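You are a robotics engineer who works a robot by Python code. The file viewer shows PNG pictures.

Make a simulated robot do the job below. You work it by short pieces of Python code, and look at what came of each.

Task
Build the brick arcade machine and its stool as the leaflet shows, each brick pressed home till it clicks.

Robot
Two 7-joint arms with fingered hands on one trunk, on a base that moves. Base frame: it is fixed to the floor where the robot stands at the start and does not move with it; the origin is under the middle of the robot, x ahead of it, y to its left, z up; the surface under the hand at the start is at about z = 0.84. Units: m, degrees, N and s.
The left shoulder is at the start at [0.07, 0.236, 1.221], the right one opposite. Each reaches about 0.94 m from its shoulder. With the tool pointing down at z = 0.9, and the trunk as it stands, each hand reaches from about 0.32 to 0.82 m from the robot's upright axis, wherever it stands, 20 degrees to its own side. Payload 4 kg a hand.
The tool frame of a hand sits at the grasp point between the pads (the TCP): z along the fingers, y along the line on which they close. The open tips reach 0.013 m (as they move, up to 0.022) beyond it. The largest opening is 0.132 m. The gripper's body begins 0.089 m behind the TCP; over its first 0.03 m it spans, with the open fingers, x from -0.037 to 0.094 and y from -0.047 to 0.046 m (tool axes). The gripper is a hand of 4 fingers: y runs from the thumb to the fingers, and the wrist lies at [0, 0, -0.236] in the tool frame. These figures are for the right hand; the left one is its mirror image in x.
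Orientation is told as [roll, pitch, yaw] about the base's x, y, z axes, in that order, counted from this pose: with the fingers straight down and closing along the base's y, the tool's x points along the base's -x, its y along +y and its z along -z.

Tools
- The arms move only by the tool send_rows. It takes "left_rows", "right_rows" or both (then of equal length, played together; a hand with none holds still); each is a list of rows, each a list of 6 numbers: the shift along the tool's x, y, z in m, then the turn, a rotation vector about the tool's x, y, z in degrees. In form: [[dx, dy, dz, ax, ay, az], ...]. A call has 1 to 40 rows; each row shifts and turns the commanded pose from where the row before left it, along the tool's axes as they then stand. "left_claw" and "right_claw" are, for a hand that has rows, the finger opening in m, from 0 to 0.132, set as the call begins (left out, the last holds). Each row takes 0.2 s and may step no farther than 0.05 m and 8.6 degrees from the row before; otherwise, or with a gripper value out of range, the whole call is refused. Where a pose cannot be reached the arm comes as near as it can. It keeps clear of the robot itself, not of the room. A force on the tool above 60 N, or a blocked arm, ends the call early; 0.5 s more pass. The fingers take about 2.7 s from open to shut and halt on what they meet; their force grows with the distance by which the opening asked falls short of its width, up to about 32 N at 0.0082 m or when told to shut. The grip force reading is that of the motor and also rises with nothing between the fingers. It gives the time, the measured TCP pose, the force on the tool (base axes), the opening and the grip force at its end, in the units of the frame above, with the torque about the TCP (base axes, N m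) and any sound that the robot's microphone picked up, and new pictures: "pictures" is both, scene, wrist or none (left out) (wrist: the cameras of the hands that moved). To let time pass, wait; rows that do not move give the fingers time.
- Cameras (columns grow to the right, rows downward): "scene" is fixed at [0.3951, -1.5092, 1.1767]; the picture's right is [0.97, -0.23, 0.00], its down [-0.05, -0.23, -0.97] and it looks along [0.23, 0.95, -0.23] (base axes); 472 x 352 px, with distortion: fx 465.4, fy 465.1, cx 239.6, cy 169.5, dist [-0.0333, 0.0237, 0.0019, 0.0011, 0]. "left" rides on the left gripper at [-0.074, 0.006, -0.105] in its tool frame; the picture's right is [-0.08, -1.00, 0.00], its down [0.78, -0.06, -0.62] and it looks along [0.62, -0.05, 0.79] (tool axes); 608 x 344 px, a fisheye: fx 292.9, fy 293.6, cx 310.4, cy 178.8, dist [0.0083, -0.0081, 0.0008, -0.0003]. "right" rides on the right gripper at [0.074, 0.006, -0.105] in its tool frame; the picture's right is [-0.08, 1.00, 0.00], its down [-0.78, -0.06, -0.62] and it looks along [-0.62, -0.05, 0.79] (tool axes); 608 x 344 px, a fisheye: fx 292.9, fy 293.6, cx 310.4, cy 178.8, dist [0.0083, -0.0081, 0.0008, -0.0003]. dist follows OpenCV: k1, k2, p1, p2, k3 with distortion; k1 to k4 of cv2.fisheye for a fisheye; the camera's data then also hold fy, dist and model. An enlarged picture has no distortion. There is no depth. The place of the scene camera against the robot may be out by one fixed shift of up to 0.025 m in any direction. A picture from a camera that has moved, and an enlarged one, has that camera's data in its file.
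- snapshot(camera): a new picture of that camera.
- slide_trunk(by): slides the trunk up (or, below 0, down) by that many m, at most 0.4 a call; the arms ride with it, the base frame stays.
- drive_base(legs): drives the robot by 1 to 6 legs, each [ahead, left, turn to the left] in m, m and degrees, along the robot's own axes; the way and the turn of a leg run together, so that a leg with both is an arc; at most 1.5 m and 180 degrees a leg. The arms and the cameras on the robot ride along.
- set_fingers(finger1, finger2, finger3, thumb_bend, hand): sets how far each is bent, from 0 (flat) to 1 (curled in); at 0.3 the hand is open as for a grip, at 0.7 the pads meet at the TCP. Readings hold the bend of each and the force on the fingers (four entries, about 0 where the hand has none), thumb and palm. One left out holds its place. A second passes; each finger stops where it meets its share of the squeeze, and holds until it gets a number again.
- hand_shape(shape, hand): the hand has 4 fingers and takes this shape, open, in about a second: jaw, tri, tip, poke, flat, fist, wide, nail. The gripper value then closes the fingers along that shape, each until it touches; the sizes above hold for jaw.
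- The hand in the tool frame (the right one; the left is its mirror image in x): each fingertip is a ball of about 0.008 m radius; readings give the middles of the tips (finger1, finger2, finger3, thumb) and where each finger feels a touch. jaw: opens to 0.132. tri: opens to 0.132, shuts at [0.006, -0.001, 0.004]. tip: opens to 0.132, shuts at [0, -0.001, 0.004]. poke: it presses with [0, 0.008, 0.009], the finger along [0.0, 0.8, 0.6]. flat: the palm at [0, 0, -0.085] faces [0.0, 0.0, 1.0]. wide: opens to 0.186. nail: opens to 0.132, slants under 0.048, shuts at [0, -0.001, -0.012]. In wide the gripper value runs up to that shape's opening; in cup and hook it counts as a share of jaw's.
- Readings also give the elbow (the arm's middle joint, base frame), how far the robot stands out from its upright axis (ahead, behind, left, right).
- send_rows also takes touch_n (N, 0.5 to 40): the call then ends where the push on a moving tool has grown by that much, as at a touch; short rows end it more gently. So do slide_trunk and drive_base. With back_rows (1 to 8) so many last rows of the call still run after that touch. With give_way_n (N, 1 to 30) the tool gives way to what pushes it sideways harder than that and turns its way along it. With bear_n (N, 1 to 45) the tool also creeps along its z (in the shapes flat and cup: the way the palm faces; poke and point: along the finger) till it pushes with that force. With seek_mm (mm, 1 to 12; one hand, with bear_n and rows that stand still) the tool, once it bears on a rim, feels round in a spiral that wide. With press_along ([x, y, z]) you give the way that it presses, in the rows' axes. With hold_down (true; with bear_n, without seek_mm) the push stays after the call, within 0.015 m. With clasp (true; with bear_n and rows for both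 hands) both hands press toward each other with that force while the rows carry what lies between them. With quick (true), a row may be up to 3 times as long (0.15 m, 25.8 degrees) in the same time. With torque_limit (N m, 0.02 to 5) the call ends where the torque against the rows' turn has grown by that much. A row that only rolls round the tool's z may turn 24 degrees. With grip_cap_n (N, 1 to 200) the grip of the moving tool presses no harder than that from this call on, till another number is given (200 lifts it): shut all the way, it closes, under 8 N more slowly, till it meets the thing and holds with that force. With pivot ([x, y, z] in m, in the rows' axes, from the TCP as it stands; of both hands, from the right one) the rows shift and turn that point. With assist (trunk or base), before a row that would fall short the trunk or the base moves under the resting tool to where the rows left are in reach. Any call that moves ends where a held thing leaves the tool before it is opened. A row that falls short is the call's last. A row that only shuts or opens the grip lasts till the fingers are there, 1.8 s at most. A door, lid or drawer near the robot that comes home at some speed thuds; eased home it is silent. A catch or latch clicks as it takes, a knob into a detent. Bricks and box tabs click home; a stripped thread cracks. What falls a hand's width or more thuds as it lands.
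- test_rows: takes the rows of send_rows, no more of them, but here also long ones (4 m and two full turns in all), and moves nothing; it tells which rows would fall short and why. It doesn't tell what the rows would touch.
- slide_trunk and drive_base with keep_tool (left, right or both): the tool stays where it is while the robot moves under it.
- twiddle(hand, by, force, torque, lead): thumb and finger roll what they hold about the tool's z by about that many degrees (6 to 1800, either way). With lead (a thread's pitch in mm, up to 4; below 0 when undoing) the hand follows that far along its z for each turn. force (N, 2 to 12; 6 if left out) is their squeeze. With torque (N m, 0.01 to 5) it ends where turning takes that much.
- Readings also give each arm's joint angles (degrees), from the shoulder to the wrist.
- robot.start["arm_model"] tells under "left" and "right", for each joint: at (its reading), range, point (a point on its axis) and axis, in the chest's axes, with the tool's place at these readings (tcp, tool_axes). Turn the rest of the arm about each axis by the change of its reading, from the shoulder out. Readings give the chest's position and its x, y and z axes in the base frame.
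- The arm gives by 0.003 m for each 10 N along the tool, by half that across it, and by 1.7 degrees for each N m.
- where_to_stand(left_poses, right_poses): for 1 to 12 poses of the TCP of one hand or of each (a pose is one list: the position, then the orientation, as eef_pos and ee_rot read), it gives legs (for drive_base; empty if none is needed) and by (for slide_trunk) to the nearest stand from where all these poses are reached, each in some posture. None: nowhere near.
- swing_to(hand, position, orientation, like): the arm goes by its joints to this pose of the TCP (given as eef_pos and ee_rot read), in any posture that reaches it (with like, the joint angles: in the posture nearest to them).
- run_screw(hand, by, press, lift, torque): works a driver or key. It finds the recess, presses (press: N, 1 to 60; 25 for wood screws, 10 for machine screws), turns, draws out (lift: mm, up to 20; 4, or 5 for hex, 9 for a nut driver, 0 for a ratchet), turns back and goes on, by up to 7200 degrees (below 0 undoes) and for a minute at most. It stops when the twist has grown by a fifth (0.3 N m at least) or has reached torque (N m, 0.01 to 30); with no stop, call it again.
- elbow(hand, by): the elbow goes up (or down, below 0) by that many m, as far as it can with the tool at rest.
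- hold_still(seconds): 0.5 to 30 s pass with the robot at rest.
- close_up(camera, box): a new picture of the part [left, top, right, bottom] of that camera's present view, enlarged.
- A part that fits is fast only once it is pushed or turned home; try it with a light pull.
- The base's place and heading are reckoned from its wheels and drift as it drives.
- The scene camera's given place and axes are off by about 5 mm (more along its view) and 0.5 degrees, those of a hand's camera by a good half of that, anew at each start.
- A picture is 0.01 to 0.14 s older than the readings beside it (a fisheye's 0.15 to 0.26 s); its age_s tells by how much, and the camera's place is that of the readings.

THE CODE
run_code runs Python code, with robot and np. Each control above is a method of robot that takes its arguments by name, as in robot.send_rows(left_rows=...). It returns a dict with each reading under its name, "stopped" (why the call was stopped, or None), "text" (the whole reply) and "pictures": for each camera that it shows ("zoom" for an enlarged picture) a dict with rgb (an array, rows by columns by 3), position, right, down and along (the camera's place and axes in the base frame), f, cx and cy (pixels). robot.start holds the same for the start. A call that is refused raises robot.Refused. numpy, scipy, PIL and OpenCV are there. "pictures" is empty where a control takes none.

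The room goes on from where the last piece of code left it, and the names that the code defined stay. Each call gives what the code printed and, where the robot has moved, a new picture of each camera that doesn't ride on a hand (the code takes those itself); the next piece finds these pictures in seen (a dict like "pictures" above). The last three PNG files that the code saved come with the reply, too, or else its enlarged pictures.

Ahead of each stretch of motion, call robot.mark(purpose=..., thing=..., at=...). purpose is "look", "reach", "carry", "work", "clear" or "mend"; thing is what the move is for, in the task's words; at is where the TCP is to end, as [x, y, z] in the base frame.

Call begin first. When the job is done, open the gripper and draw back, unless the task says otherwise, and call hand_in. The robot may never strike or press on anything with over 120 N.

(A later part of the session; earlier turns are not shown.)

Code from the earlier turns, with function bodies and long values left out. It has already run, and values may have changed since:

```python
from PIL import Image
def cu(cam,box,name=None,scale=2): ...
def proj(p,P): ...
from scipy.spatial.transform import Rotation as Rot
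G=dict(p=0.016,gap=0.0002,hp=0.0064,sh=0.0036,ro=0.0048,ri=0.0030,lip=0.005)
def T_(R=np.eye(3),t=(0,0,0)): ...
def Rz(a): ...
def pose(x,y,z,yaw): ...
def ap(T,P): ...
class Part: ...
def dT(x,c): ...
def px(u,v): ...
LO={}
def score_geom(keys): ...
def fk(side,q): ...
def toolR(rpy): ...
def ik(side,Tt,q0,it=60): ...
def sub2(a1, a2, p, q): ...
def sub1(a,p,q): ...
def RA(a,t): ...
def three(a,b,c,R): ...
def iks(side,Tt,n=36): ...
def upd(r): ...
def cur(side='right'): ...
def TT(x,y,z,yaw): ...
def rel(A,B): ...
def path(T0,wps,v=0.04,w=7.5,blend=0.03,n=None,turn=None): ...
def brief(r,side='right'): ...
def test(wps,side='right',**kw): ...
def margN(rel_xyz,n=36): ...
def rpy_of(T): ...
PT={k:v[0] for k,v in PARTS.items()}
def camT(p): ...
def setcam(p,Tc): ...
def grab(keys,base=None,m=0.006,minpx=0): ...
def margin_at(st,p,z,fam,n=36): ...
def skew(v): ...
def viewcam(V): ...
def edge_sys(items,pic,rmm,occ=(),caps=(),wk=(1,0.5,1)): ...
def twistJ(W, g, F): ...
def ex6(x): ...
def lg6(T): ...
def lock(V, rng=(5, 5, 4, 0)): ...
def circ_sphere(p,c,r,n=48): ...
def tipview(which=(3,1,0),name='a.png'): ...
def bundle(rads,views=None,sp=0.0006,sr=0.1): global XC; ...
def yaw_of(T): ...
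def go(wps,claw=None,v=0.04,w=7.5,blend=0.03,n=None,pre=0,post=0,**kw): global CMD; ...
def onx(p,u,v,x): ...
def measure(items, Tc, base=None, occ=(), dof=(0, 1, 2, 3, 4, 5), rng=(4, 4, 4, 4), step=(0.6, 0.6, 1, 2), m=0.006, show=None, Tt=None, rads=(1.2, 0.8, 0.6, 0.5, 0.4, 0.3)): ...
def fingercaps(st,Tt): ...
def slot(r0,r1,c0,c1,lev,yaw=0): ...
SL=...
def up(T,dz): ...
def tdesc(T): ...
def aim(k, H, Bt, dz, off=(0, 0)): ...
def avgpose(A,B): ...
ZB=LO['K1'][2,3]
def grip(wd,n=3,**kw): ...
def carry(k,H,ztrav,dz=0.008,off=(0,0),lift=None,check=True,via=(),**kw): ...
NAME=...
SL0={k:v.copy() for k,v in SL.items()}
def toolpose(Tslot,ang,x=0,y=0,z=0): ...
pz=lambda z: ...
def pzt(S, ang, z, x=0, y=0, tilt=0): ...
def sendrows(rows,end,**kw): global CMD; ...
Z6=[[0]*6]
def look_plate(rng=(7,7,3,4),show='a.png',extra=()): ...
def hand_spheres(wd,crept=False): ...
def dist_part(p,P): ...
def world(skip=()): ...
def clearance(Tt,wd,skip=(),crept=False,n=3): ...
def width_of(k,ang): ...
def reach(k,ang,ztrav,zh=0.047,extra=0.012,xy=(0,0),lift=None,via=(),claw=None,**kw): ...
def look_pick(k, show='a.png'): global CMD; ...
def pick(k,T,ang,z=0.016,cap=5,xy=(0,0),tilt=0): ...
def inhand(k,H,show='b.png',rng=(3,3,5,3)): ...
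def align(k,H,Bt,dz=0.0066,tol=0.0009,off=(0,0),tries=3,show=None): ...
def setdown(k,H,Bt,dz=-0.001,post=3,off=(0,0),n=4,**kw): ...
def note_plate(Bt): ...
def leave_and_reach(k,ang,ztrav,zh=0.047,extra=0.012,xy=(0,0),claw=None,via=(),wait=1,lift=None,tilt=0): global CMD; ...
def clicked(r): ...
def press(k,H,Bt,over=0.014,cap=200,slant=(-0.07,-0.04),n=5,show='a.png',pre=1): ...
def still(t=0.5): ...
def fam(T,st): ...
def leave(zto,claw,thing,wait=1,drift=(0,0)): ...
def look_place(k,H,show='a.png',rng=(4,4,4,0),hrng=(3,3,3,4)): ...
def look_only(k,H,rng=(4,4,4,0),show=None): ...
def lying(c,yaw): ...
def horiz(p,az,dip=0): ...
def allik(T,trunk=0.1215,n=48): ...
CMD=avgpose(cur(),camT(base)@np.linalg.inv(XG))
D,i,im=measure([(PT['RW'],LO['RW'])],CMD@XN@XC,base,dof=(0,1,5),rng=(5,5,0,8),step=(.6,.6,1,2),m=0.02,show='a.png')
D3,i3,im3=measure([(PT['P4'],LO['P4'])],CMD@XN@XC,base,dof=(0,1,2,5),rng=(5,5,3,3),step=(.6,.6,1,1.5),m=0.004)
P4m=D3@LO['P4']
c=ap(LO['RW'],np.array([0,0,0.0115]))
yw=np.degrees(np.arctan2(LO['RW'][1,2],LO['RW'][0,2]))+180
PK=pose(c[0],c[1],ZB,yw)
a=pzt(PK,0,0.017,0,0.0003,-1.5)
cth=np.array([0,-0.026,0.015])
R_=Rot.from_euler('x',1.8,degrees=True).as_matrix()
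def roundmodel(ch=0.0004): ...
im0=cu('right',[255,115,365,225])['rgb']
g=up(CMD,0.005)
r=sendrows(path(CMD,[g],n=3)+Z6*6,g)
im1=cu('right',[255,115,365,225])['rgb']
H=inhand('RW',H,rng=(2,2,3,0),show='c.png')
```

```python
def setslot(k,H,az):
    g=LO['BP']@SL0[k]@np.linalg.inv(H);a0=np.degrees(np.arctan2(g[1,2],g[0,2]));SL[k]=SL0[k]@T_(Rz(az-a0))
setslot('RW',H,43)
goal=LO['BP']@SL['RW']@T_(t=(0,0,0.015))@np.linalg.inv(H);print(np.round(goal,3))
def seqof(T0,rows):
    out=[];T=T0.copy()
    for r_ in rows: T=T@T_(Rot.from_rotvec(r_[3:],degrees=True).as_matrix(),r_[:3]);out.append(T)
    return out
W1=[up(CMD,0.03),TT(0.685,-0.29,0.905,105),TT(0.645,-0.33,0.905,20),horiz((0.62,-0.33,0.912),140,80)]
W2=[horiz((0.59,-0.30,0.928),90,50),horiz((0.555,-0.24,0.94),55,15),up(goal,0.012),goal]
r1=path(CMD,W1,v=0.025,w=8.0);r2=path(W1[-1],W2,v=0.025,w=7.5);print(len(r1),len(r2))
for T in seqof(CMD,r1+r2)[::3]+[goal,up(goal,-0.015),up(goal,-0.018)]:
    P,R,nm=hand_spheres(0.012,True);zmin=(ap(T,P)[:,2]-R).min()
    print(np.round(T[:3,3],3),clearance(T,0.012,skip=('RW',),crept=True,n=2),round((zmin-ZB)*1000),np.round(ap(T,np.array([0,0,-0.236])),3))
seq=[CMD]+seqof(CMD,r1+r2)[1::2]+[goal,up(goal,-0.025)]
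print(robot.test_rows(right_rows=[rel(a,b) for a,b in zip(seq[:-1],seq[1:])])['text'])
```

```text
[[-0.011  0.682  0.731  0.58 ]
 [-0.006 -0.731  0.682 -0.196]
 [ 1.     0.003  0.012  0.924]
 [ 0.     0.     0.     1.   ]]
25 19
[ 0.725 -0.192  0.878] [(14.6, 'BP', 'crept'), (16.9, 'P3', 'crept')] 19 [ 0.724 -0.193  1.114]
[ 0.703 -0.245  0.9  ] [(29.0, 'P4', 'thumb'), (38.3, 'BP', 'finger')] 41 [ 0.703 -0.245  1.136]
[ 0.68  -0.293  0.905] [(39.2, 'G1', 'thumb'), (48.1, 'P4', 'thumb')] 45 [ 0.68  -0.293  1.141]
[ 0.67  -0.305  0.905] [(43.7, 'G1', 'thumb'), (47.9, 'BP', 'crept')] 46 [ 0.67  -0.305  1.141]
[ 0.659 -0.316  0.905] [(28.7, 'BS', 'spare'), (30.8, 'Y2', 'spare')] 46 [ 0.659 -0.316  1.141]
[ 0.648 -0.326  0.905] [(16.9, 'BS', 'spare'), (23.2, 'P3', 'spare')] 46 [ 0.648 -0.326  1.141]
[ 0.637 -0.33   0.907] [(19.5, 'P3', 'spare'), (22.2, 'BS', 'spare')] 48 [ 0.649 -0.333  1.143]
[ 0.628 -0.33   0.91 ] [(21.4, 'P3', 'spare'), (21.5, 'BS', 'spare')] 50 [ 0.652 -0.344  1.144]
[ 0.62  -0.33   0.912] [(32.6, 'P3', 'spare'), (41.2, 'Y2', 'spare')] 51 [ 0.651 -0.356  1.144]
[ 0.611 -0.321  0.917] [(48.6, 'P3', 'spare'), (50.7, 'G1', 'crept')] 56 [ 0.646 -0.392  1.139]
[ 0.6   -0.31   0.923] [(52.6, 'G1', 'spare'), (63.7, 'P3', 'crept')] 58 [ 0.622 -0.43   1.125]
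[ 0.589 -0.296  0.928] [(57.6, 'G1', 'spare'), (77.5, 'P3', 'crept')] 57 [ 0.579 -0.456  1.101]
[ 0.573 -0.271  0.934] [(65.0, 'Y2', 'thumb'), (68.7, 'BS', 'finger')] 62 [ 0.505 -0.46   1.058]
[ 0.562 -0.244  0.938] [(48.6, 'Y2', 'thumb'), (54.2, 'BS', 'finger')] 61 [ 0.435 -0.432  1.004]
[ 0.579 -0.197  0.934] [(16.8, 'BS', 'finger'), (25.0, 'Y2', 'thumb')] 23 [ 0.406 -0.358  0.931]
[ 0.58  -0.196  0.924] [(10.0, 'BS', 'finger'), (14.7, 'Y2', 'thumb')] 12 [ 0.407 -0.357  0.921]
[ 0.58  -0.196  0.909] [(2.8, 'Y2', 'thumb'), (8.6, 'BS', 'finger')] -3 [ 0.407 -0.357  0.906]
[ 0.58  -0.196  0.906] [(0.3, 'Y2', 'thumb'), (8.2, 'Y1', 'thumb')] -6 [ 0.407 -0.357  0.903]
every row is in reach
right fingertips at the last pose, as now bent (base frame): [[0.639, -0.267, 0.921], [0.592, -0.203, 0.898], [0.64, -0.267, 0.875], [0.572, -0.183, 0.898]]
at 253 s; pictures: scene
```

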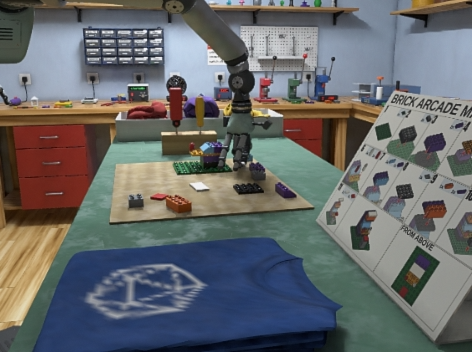

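```python
W1=[up(CMD,0.03),TT(0.685,-0.295,0.905,105),TT(0.645,-0.335,0.905,-12)]
r1=path(CMD,W1,v=0.025,w=8.0)
print(min(clearance(T,0.012,skip=('RW',),crept=True,n=1)[0] for T in seqof(CMD,r1)))
robot.mark(purpose='carry',thing=NAME['RW'],at=up(goal,-0.015)[:3,3].tolist())
r=sendrows(r1+Z6,W1[-1])
if not r['stopped']:
    H=inhand('RW',H,rng=(2,2,3,0),show='c.png');print(ap(H,np.array([[0,0,0],[0,0,0.0115],[0,0,0.0192]])))
zs=cu('scene',[170,85,290,175],'a.png',2)
Tn=cur()
for q in[(-0.05,0,-0.115),(0,0,0),(-0.037,0,-0.089),(-0.037,0,-0.119),(-0.064,0,-0.119),(0,0,-0.236)]: print(q,np.round(np.array(proj(zs,ap(Tn,np.array([q]))))*2).ravel())
```

```text
(13.1, 'BS', 'spare')
t 258.1 stop None | [0.6433, -0.3359, 0.905] [0.0, -0.2, -11.9] F [-0.1, 1.1, 0.3] M [-0.04, -0.02, -0.01] w 0.0115 g 3.2
   > right joints allow a turn about the tool's z of: [110.0, -240.0]
  mean None ff [0.0, 2.9, 0.0, 0.0, 2.9, 0.1] [-0.0007, 0.0134, 0.0044] [0.0002, -0.0144, 0.004]
 in hand xyz(mm) [11.44  0.49 -6.79] rpy [ 96.94  84.57 -83.21] {'n': 106, 'inl': 0.96, 'med': 0.024}
[[-0.0114  0.0005  0.0068]
 [ 0.0001  0.0005  0.0069]
 [ 0.0078  0.0005  0.007 ]]
(-0.05, 0, -0.115) [606. 270.]
(0, 0, 0) [459. 608.]
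(-0.037, 0, -0.089) [567. 347.]
(-0.037, 0, -0.119) [567. 258.]
(-0.064, 0, -0.119) [648. 257.]
(0, 0, -0.236) [ 452. -101.]
at 258 s; pictures: scene, c.png, a.png
```

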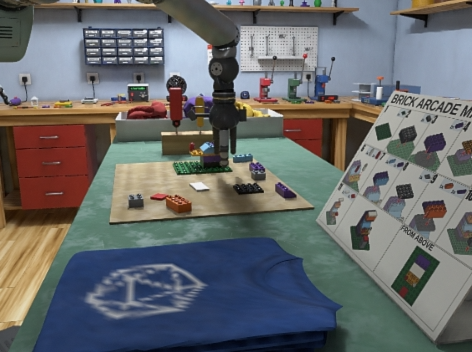

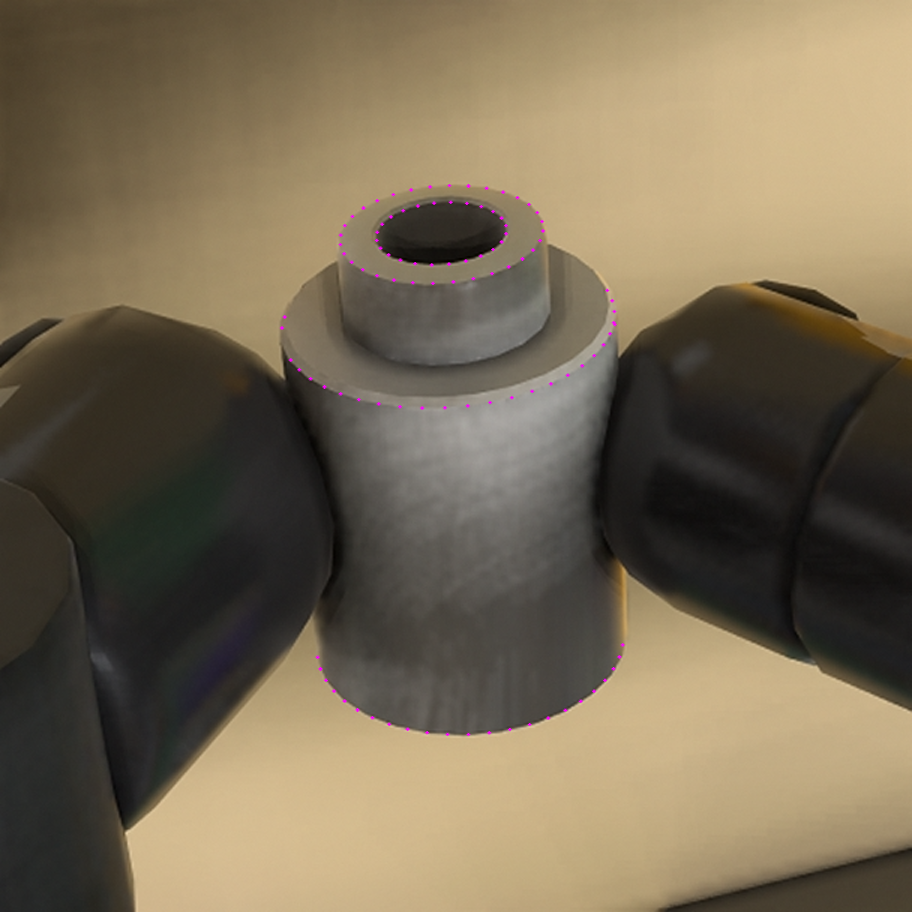

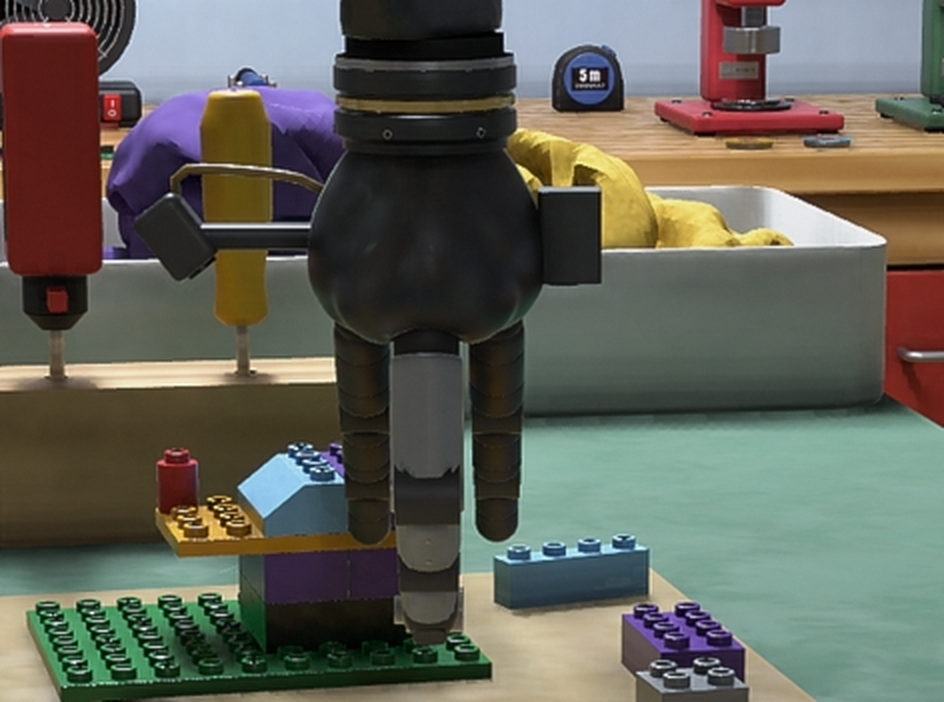

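```python
def virt(H,dip=3.0):
    # part frame at the same bottom centre, with its axis such that the tool dips by `dip` when it is upright
    zv=H[:3,2].copy();zv[2]=0;zv/=np.linalg.norm(zv);zv=zv*np.cos(np.radians(dip))+np.array([0,0,-1.])*np.sin(np.radians(dip))
    xv=np.array([0,0,1.]);xv=xv-zv*(xv@zv);xv/=np.linalg.norm(xv);return T_(np.stack([xv,np.cross(zv,xv),zv],1),H[:3,3])
SL['RW']=SL0['RW']@T_(Rz(43))
Hv=virt(H);goal=LO['BP']@SL['RW']@T_(t=(0,0,0.015))@np.linalg.inv(Hv);print(np.round(goal,3),np.degrees(np.arccos(Hv[:3,2]@H[:3,2])))
W2=[horiz((0.62,-0.33,0.912),135,78),horiz((0.59,-0.30,0.928),90,50),horiz((0.555,-0.24,0.94),55,15),up(goal,0.012),goal]
r2=path(CMD,W2,v=0.025,w=7.5);print(len(r2),min(clearance(T,0.012,skip=('RW',),crept=True,n=1)[0] for T in seqof(CMD,r2)))
t=robot.test_rows(right_rows=r2)['text'];print(t)
if t.startswith('every'):
    r=sendrows(r2+Z6*3,goal);print(r['right_joint angles'],r['right_elbow'])
    if not r['stopped']:
        H,Bt,E=look_place('RW',H,rng=(7,7,6,0),hrng=(2,2,2,0))
    cu('scene',[100,90,240,200],'b.png',2)
```

```text
[[ 0.037  0.683  0.73   0.58 ]
 [ 0.037 -0.731  0.682 -0.196]
 [ 0.999  0.002 -0.052  0.924]
 [ 0.     0.     0.     1.   ]] 3.6551461615088843
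22 (9.8, 'BS', 'finger')
every row is in reach
right fingertips at the last pose, as now bent (base frame): [[0.64, -0.265, 0.947], [0.593, -0.203, 0.924], [0.639, -0.267, 0.901], [0.572, -0.182, 0.924]]
t 263.1 stop None | [0.5808, -0.1964, 0.9239] [2.1, 87.3, -134.9] F [0.2, -0.6, 0.9] M [-0.02, -0.03, -0.04] w 0.0115 g 3.1
   > right joints allow a turn about the tool's z of: [20.0, -320.0]
  mean [0.12, -0.2, -0.01] ff [0.0, 2.6, 0.0, 0.0, 2.7, 0.0] [-0.0007, 0.0134, 0.0044] [0.0002, -0.0144, 0.004]
[30.0, 65.5, -112.9, 100.0, 78.6, -3.5, 149.1] [0.3966, -0.5326, 1.1884]
 in hand xyz(mm) [11.38  0.51 -7.5 ] rpy [ 94.49  82.15 -85.66] {'n': 107, 'inl': 0.99, 'med': 0.025}
 plate xyz(mm) [ 609.06 -167.69  845.39] rpy [-0.01 -0.11  0.43] {'n': 1867, 'inl': 0.75, 'med': 0.083}
 brick vs slot xyz(mm) [ 0.7  -0.92 15.63] rpy [0.54 3.34 7.42]
at 263 s; pictures: scene, a.png, b.png
```

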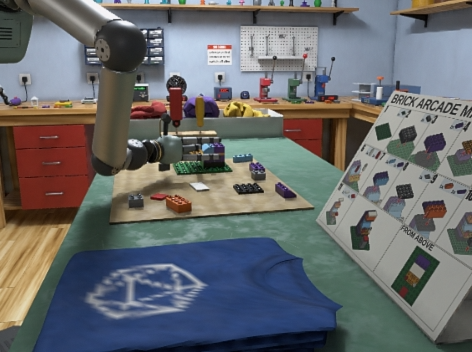

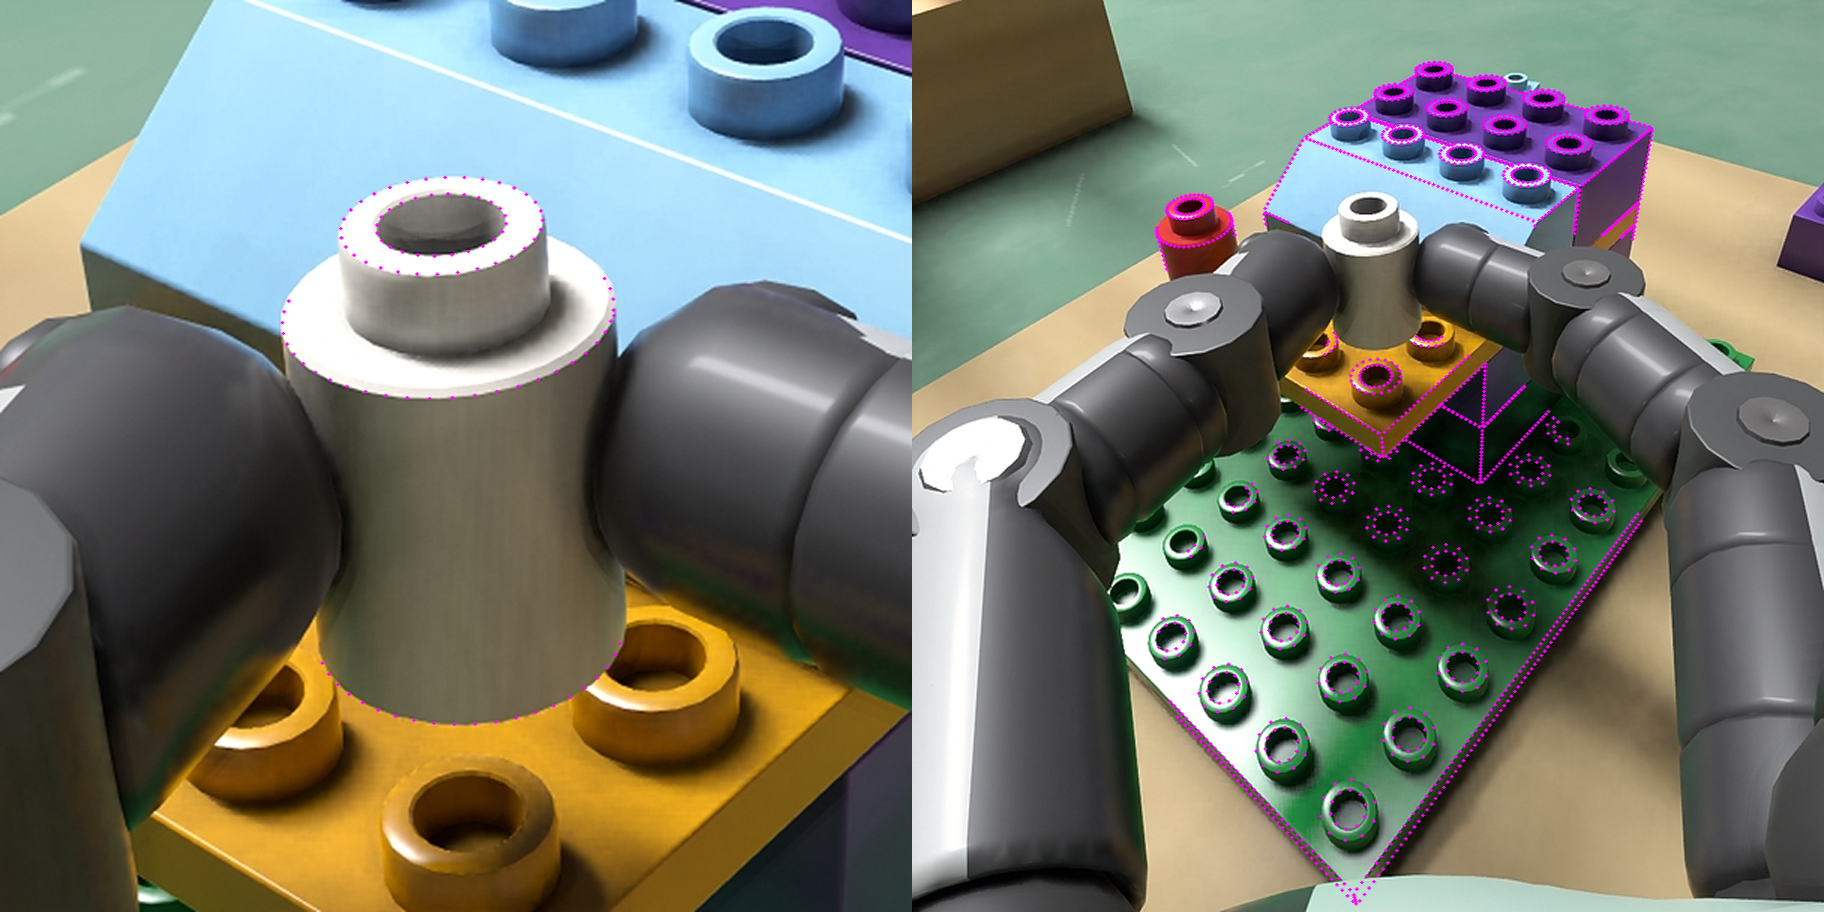

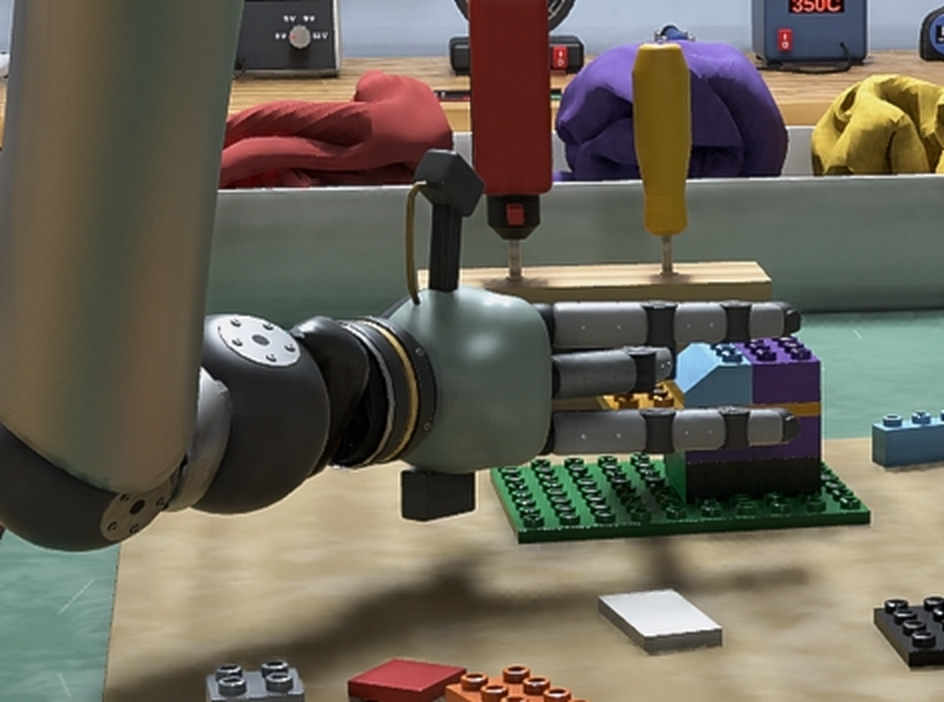

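```python
note_plate(Bt)
Hv=virt(H,2.6)
go([aim('RW',Hv,Bt,0.006,off=(-0.0004,0))],n=2,post=2)
H,Bt,E=look_place('RW',H,hrng=(1,1,1.5,0),show=None)
if np.hypot(E[0,3],E[1,3])<0.0016:
    Hv=virt(H,2.6)
    r=setdown('RW',Hv,Bt,dz=0.001,post=2,n=3,off=(-0.0003,0))
    H,Bt,E=look_place('RW',H,hrng=(1.5,1.5,2,0))
    cu('scene',[100,90,240,200],'b.png',2)
```

```text
t 264.0 stop None | [0.579, -0.1967, 0.9153] [3.4, 87.4, -133.1] F [0.7, 0.9, -0.2] M [0.03, 0.01, 0.01] w 0.0115 g 2.8
   > right joints allow a turn about the tool's z of: [20.0, -320.0]
 in hand xyz(mm) [11.28  0.52 -7.25] rpy [ 94.12  79.72 -86.03] {'n': 108, 'inl': 0.99, 'med': 0.025}
 plate xyz(mm) [ 608.69 -168.43  847.16] rpy [ 0.07 -0.22  0.37] {'n': 1901, 'inl': 0.74, 'med': 0.09}
 brick vs slot xyz(mm) [-0.14  0.38  5.47] rpy [ 0.66  3.48 10.4 ]
t 265.1 stop None | [0.5793, -0.1973, 0.9112] [4.1, 87.4, -132.6] F [0.4, -0.6, 2.3] M [-0.02, -0.03, 0.0] w 0.0114 g 2.9
   > right joints allow a turn about the tool's z of: [20.0, -320.0]
  mean [0.68, -0.02, 2.12] ff [0.0, 3.1, 0.0, 0.1, 2.5, 0.1] [-0.0007, 0.0134, 0.0044] [0.0002, -0.0144, 0.004]
 in hand xyz(mm) [10.77  0.79 -6.85] rpy [ 99.65  65.45 -80.36] {'n': 109, 'inl': 0.99, 'med': 0.025}
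 plate xyz(mm) [ 608.96 -168.95  845.72] rpy [-0.   -0.14  0.21] {'n': 1942, 'inl': 0.74, 'med': 0.086}
 brick vs slot xyz(mm) [-0.66 -0.07  3.28] rpy [ 1.9   6.48 24.43]
at 265 s; pictures: scene, a.png, b.png
```

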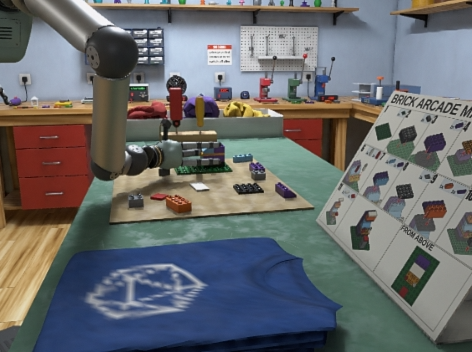

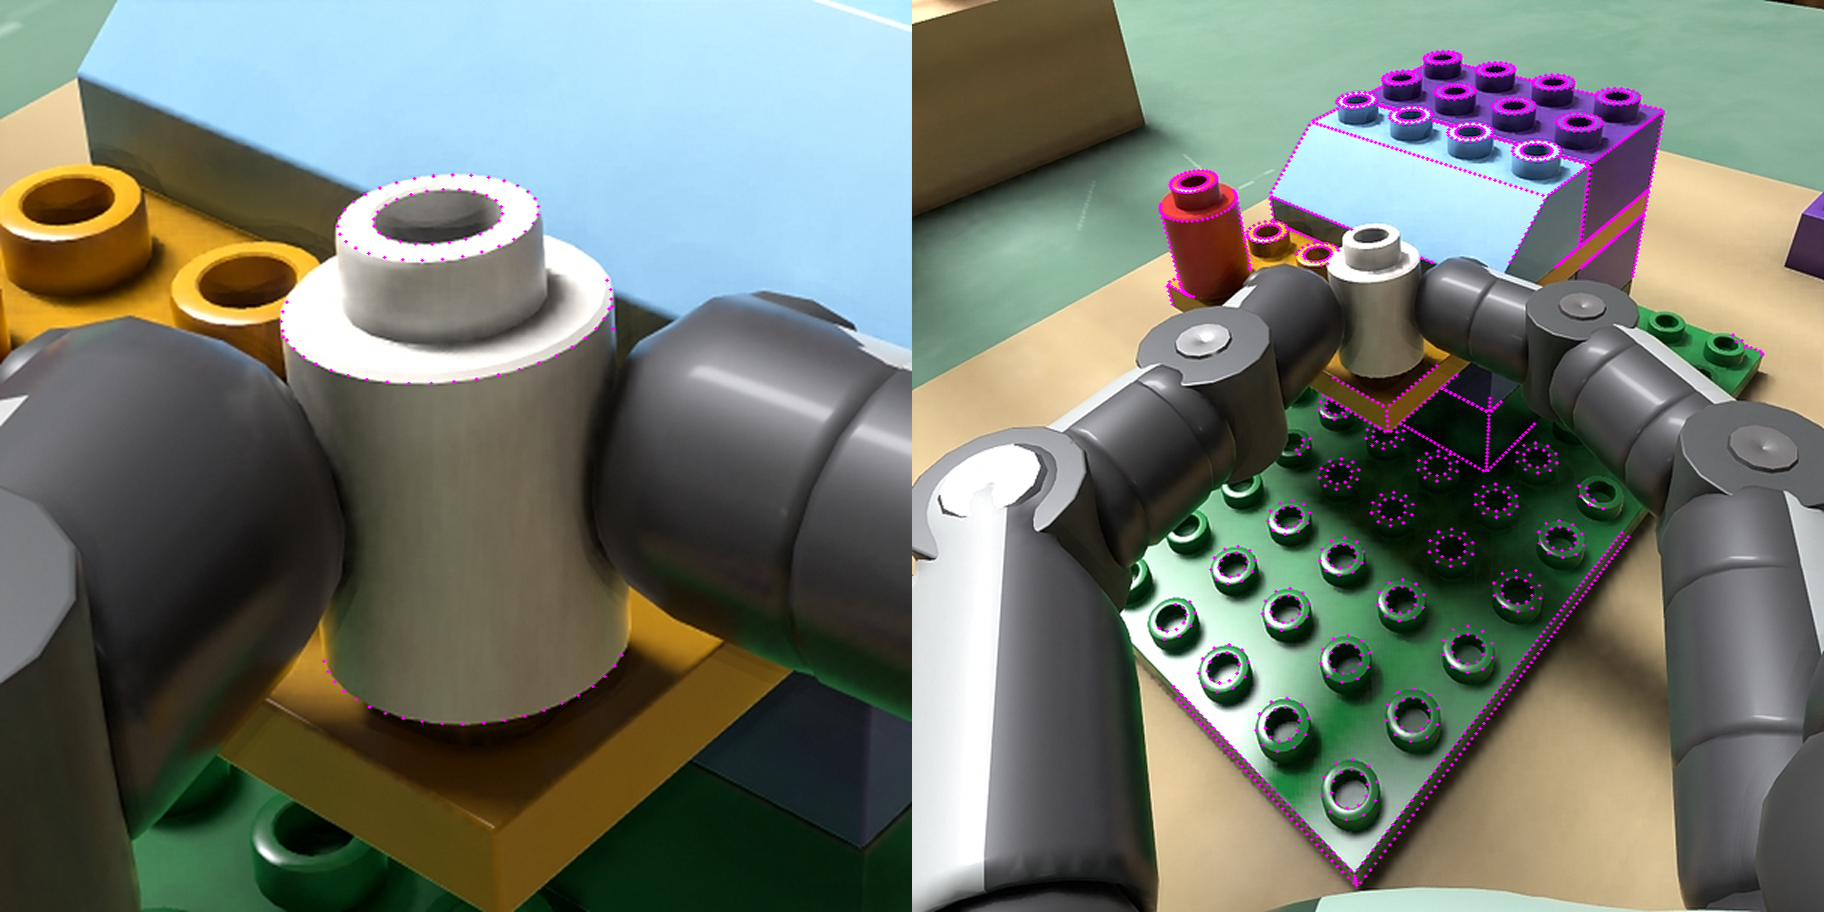

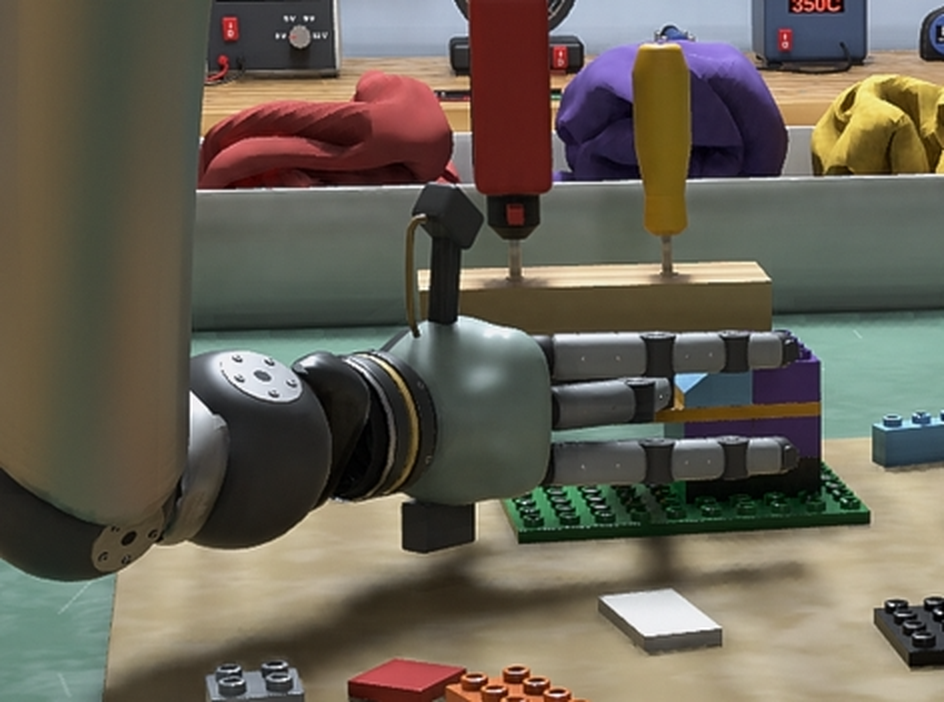

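```python
S=CMD@Bt@SL['RW'];ax=E[:3,2];print(ax,ap(E,np.array([0,0,0.011])))
dl=np.array([-ax[0]*0.011+0.0001,-ax[1]*0.011,-0.0004])
g=T_(t=S[:3,:3]@dl)@CMD
robot.mark(purpose='work',thing=NAME['RW'],at=up(cur(),-0.0035)[:3,3].tolist())
r=sendrows(path(CMD,[g],n=1)+Z6*2,g)
H,Bt,E=look_place('RW',H,hrng=(1.5,1.5,2,0));print(E[:3,2])
```

```text
[0.1165 0.0164 0.9931] [0.0006 0.0001 0.0142]
t 265.8 stop None | [0.5762, -0.1979, 0.91] [4.2, 87.4, -132.3] F [0.2, -0.5, 1.7] M [-0.01, -0.03, 0.01] w 0.0111 g 3.0
   > right joints allow a turn about the tool's z of: [20.0, -320.0]
  mean [0.92, -0.35, 1.69] ff [0.1, 2.8, 0.0, 0.1, 2.2, 0.0] [-0.0007, 0.0134, 0.0044] [-0.0004, -0.0153, 0.0029]
 in hand xyz(mm) [ 9.96  0.84 -8.22] rpy [ 93.71  56.14 -85.67] {'n': 109, 'inl': 0.99, 'med': 0.024}
 plate xyz(mm) [ 606.97 -168.56  845.38] rpy [ 0.06 -0.22  0.4 ] {'n': 1971, 'inl': 0.74, 'med': 0.087}
 brick vs slot xyz(mm) [-0.65  0.04  3.22] rpy [ 1.6   4.78 33.99]
[0.0847 0.0234 0.9961]
at 266 s; pictures: scene, a.png
```

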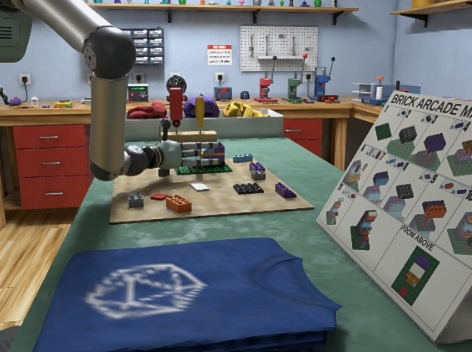

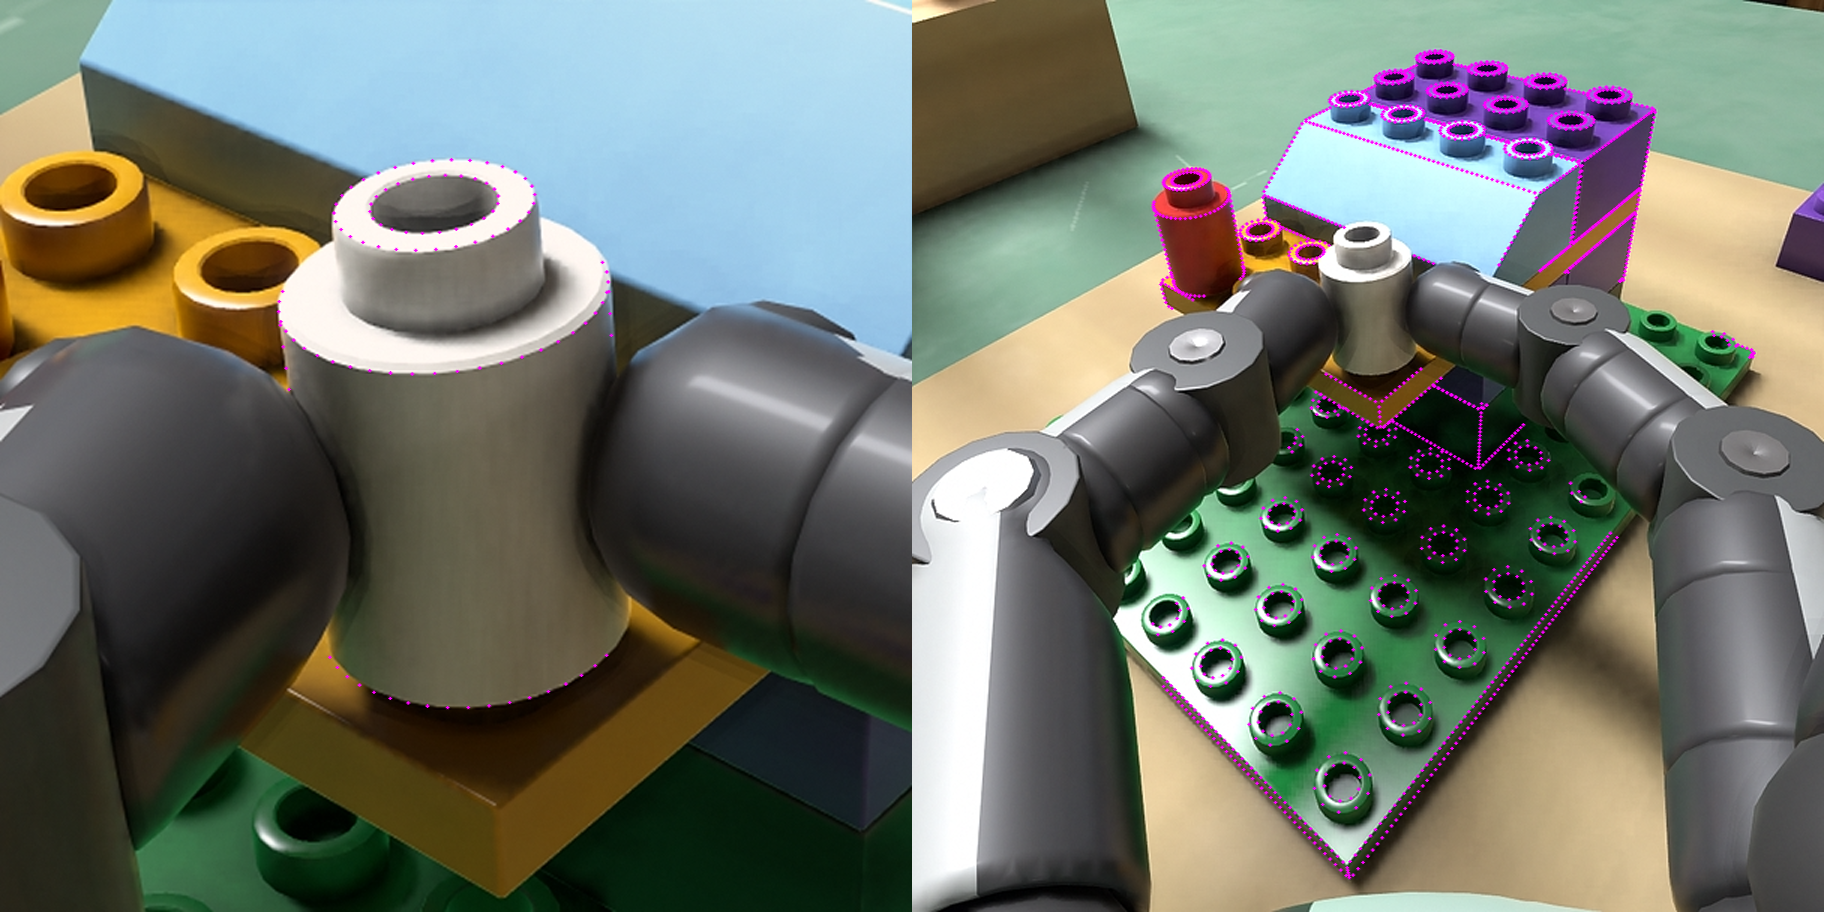

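```python
robot.mark(purpose='mend',thing=NAME['RW'],at=cur()[:3,3].tolist())
g=up(CMD,0.0012)
r=sendrows(Z6+path(CMD,[g],n=1)+Z6*3,g,right_claw=0.021)
H,Bt,E=look_place('RW',H,hrng=(2,2,2,0));print(E[:3,2],r['right_fingertips'])
```

```text
t 267.8 stop None | [0.5766, -0.198, 0.9104] [3.3, 87.3, -133.2] F [-0.2, -0.6, -0.4] M [0.02, 0.02, 0.01] w 0.0201 g 0.0
   > right joints allow a turn about the tool's z of: [20.0, -320.0]
  mean [-0.05, -0.15, 0.35] ff [0.1, 0.0, 0.0, 0.0, 0.0, 0.1] [0.0004, 0.0178, 0.0054] [-0.0002, -0.0208, 0.0039]
 in hand xyz(mm) [10.38  0.64 -8.13] rpy [ 93.29  47.38 -86.02] {'n': 142, 'inl': 0.98, 'med': 0.035}
 plate xyz(mm) [ 606.95 -168.59  845.3 ] rpy [-0.   -0.13  0.43] {'n': 2049, 'inl': 0.75, 'med': 0.087}
 brick vs slot xyz(mm) [-0.62 -0.06  3.2 ] rpy [ 2.2   4.79 42.75]
[0.0874 0.0285 0.9958] [[0.0232, 0.1019, -0.0117], [0.0004, 0.0178, 0.0054], [-0.0224, 0.0988, -0.0075], [-0.0002, -0.0208, 0.0039]]
at 268 s; pictures: scene, a.png
```

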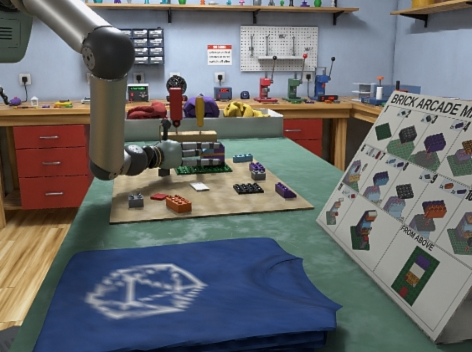

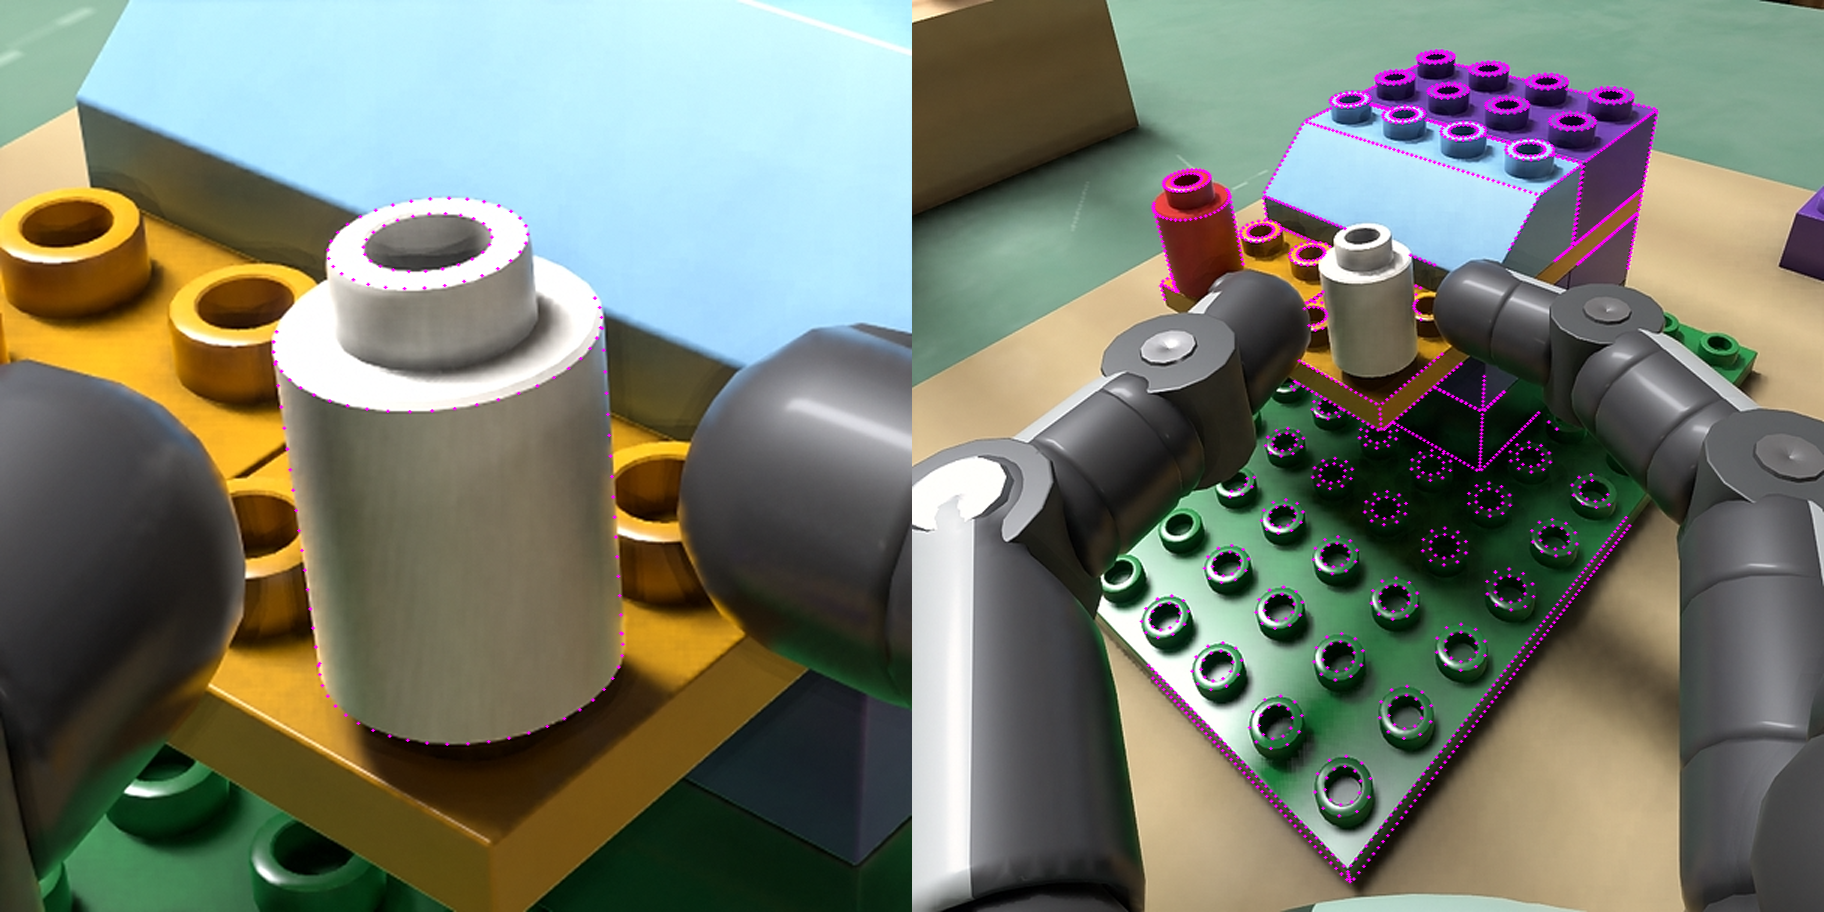

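```python
pc=ap(H,np.array([0,0,0.0135]));print(pc)
dl=pc-np.array([0,0.0,0.0043]);dl[1]=pc[1]+0.0003
g=CMD@T_(t=dl)
LO['RW']=CMD@H;LO['BP']=CMD@Bt
print(dl,clearance(g,0.021,skip=('RW',),n=3),clearance(up(g,-0.005),0.012,skip=('RW',),crept=True,n=3))
note_plate(Bt)
r=sendrows(path(CMD,[g],n=2)+Z6*3,g)
H,Bt,E=look_place('RW',T_(t=-dl)@H,hrng=(2,2,2,0),show=None);print(E[:3,2],ap(H,np.array([0,0,0.0135])))
```

```text
[0.0031 0.0003 0.0087]
[0.0031 0.0006 0.0044] [(3.8, 'BS', 'finger'), (6.2, 'Y2', 'thumb'), (10.8, 'Y1', 'thumb')] [(1.0, 'Y2', 'thumb'), (6.0, 'BS', 'finger'), (8.3, 'Y1', 'thumb')]
t 268.9 stop None | [0.5802, -0.1945, 0.9135] [3.1, 87.3, -133.3] F [0.7, 0.6, -0.4] M [-0.01, 0.0, 0.02] w 0.0202 g 0.0
   > right joints allow a turn about the tool's z of: [20.0, -320.0]
  mean [0.18, -0.15, -0.12] ff [0.0, 0.1, 0.0, 0.0, 0.0, 0.1] [0.0004, 0.0178, 0.0054] [-0.0002, -0.0208, 0.0039]
 in hand xyz(mm) [13.43  0.52 -3.45] rpy [ 92.82  40.92 -86.36] {'n': 143, 'inl': 0.98, 'med': 0.034}
 plate xyz(mm) [ 606.86 -168.13  845.5 ] rpy [ 0.01 -0.1   0.5 ] {'n': 2045, 'inl': 0.74, 'med': 0.083}
 brick vs slot xyz(mm) [-0.67 -0.2   3.27] rpy [ 2.48  4.63 49.26]
[0.0855 0.0328 0.9958] [0.0001 0.0001 0.004 ]
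at 269 s; pictures: scene, 777_zoom.png, 778_zoom.png
```

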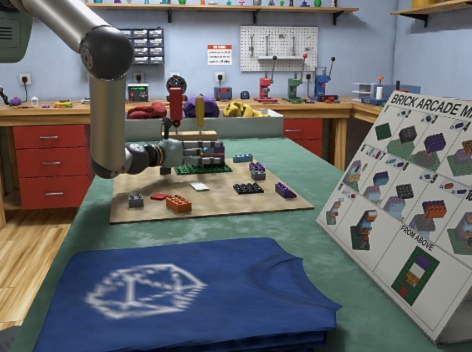

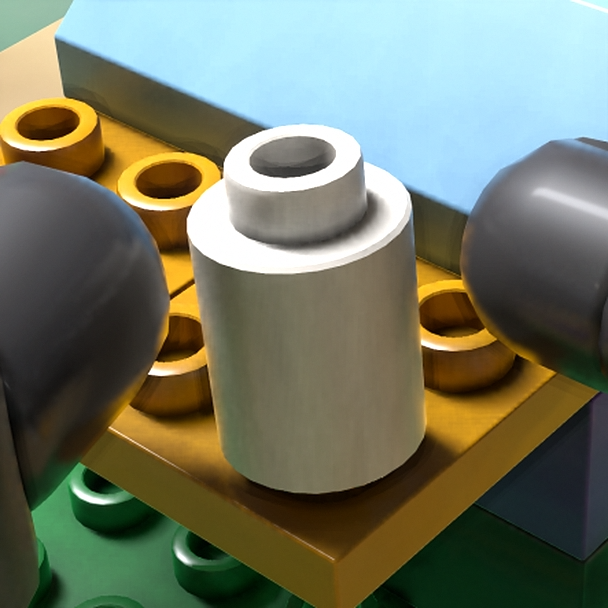

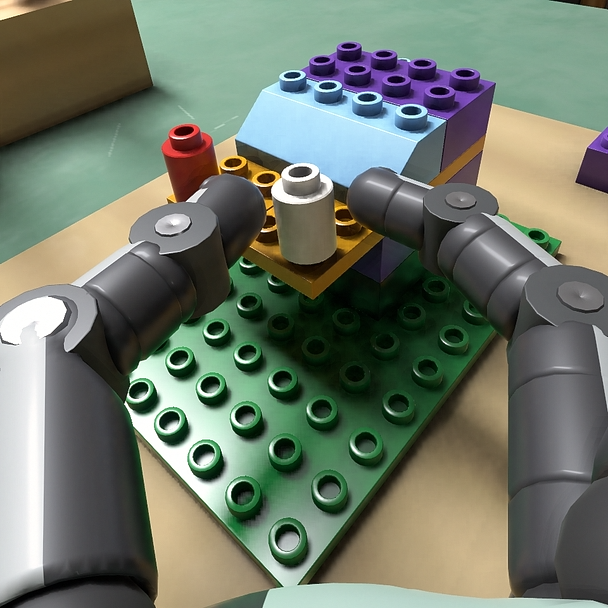

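```python
robot.mark(purpose='work',thing=NAME['RW'],at=up(cur(),-0.0035)[:3,3].tolist())
r=grip(0.0,n=2,grip_cap_n=5)
H,Bt,E=look_place('RW',H,hrng=(2,2,2,0),show=None);pc=ap(E,np.array([0,0,0.0135]));print(E[:3,2],ap(H,np.array([0,0,0.0135])),pc)
if not r['stopped'] and np.hypot(pc[0],pc[1])<0.002:
    S=CMD@Bt@SL['RW'];g=T_(t=S[:3,:3]@np.array([-pc[0]-0.0002,-pc[1],-0.0017]))@CMD
    r=sendrows(path(CMD,[g],n=2)+Z6*2,g)
    H,Bt,E=look_place('RW',H,hrng=(2,2,2,0));print(E[:3,2],ap(H,np.array([0,0,0.0135])))
```

```text
t 270.4 stop None | [0.5804, -0.1944, 0.9136] [3.5, 87.3, -133.0] F [0.2, -0.2, -0.4] M [-0.01, 0.01, -0.02] w 0.0125 g 5.0
   > right joints allow a turn about the tool's z of: [20.0, -320.0]
  mean [-0.01, 0.31, 0.24] ff [0.0, 4.7, 0.0, 0.0, 4.7, 0.1] [[0.0231, 0.0908, -0.0032], [0.0, 0.014, 0.0053], [-0.0228, 0.0907, -0.0024], [0.0004, -0.0147, 0.003]] [None, [0.0004, 0.0078, 0.0056], None, [-0.0003, -0.0093, 0.0034]]
 in hand xyz(mm) [13.55  1.2  -3.54] rpy [ 91.45  54.68 -87.35] {'n': 109, 'inl': 0.79, 'med': 0.051}
 plate xyz(mm) [ 607.06 -168.25  845.49] rpy [ 0.01 -0.12  0.45] {'n': 1903, 'inl': 0.74, 'med': 0.085}
 brick vs slot xyz(mm) [-0.42 -0.77  3.27] rpy [ 0.82  3.86 35.41]
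[0.0632 0.0273 0.9976] [-0.0001  0.0009  0.0037] [ 0.0004 -0.0004  0.0167]
t 271.4 stop None | [0.5805, -0.1944, 0.9125] [4.0, 87.4, -132.6] F [0.6, 0.7, 2.1] M [0.05, 0.01, -0.02] w 0.0125 g 5.1
   > right joints allow a turn about the tool's z of: [20.0, -320.0]
  mean [0.7, 0.34, 2.42] ff [0.1, 4.6, 0.0, 0.1, 4.6, 0.1] [0.0, 0.014, 0.0053] [0.0004, -0.0147, 0.003]
 in hand xyz(mm) [13.35  1.2  -4.59] rpy [ 86.33  49.43 -91.65] {'n': 109, 'inl': 0.82, 'med': 0.036}
 plate xyz(mm) [ 607.82 -167.91  845.  ] rpy [-0.04 -0.11  0.33] {'n': 1914, 'inl': 0.74, 'med': 0.084}
 brick vs slot xyz(mm) [-0.09 -0.67  2.79] rpy [-0.76  0.99 40.63]
[0.0045 0.0212 0.9998] [0.0001 0.0009 0.004 ]
at 271 s; pictures: scene, a.png
```

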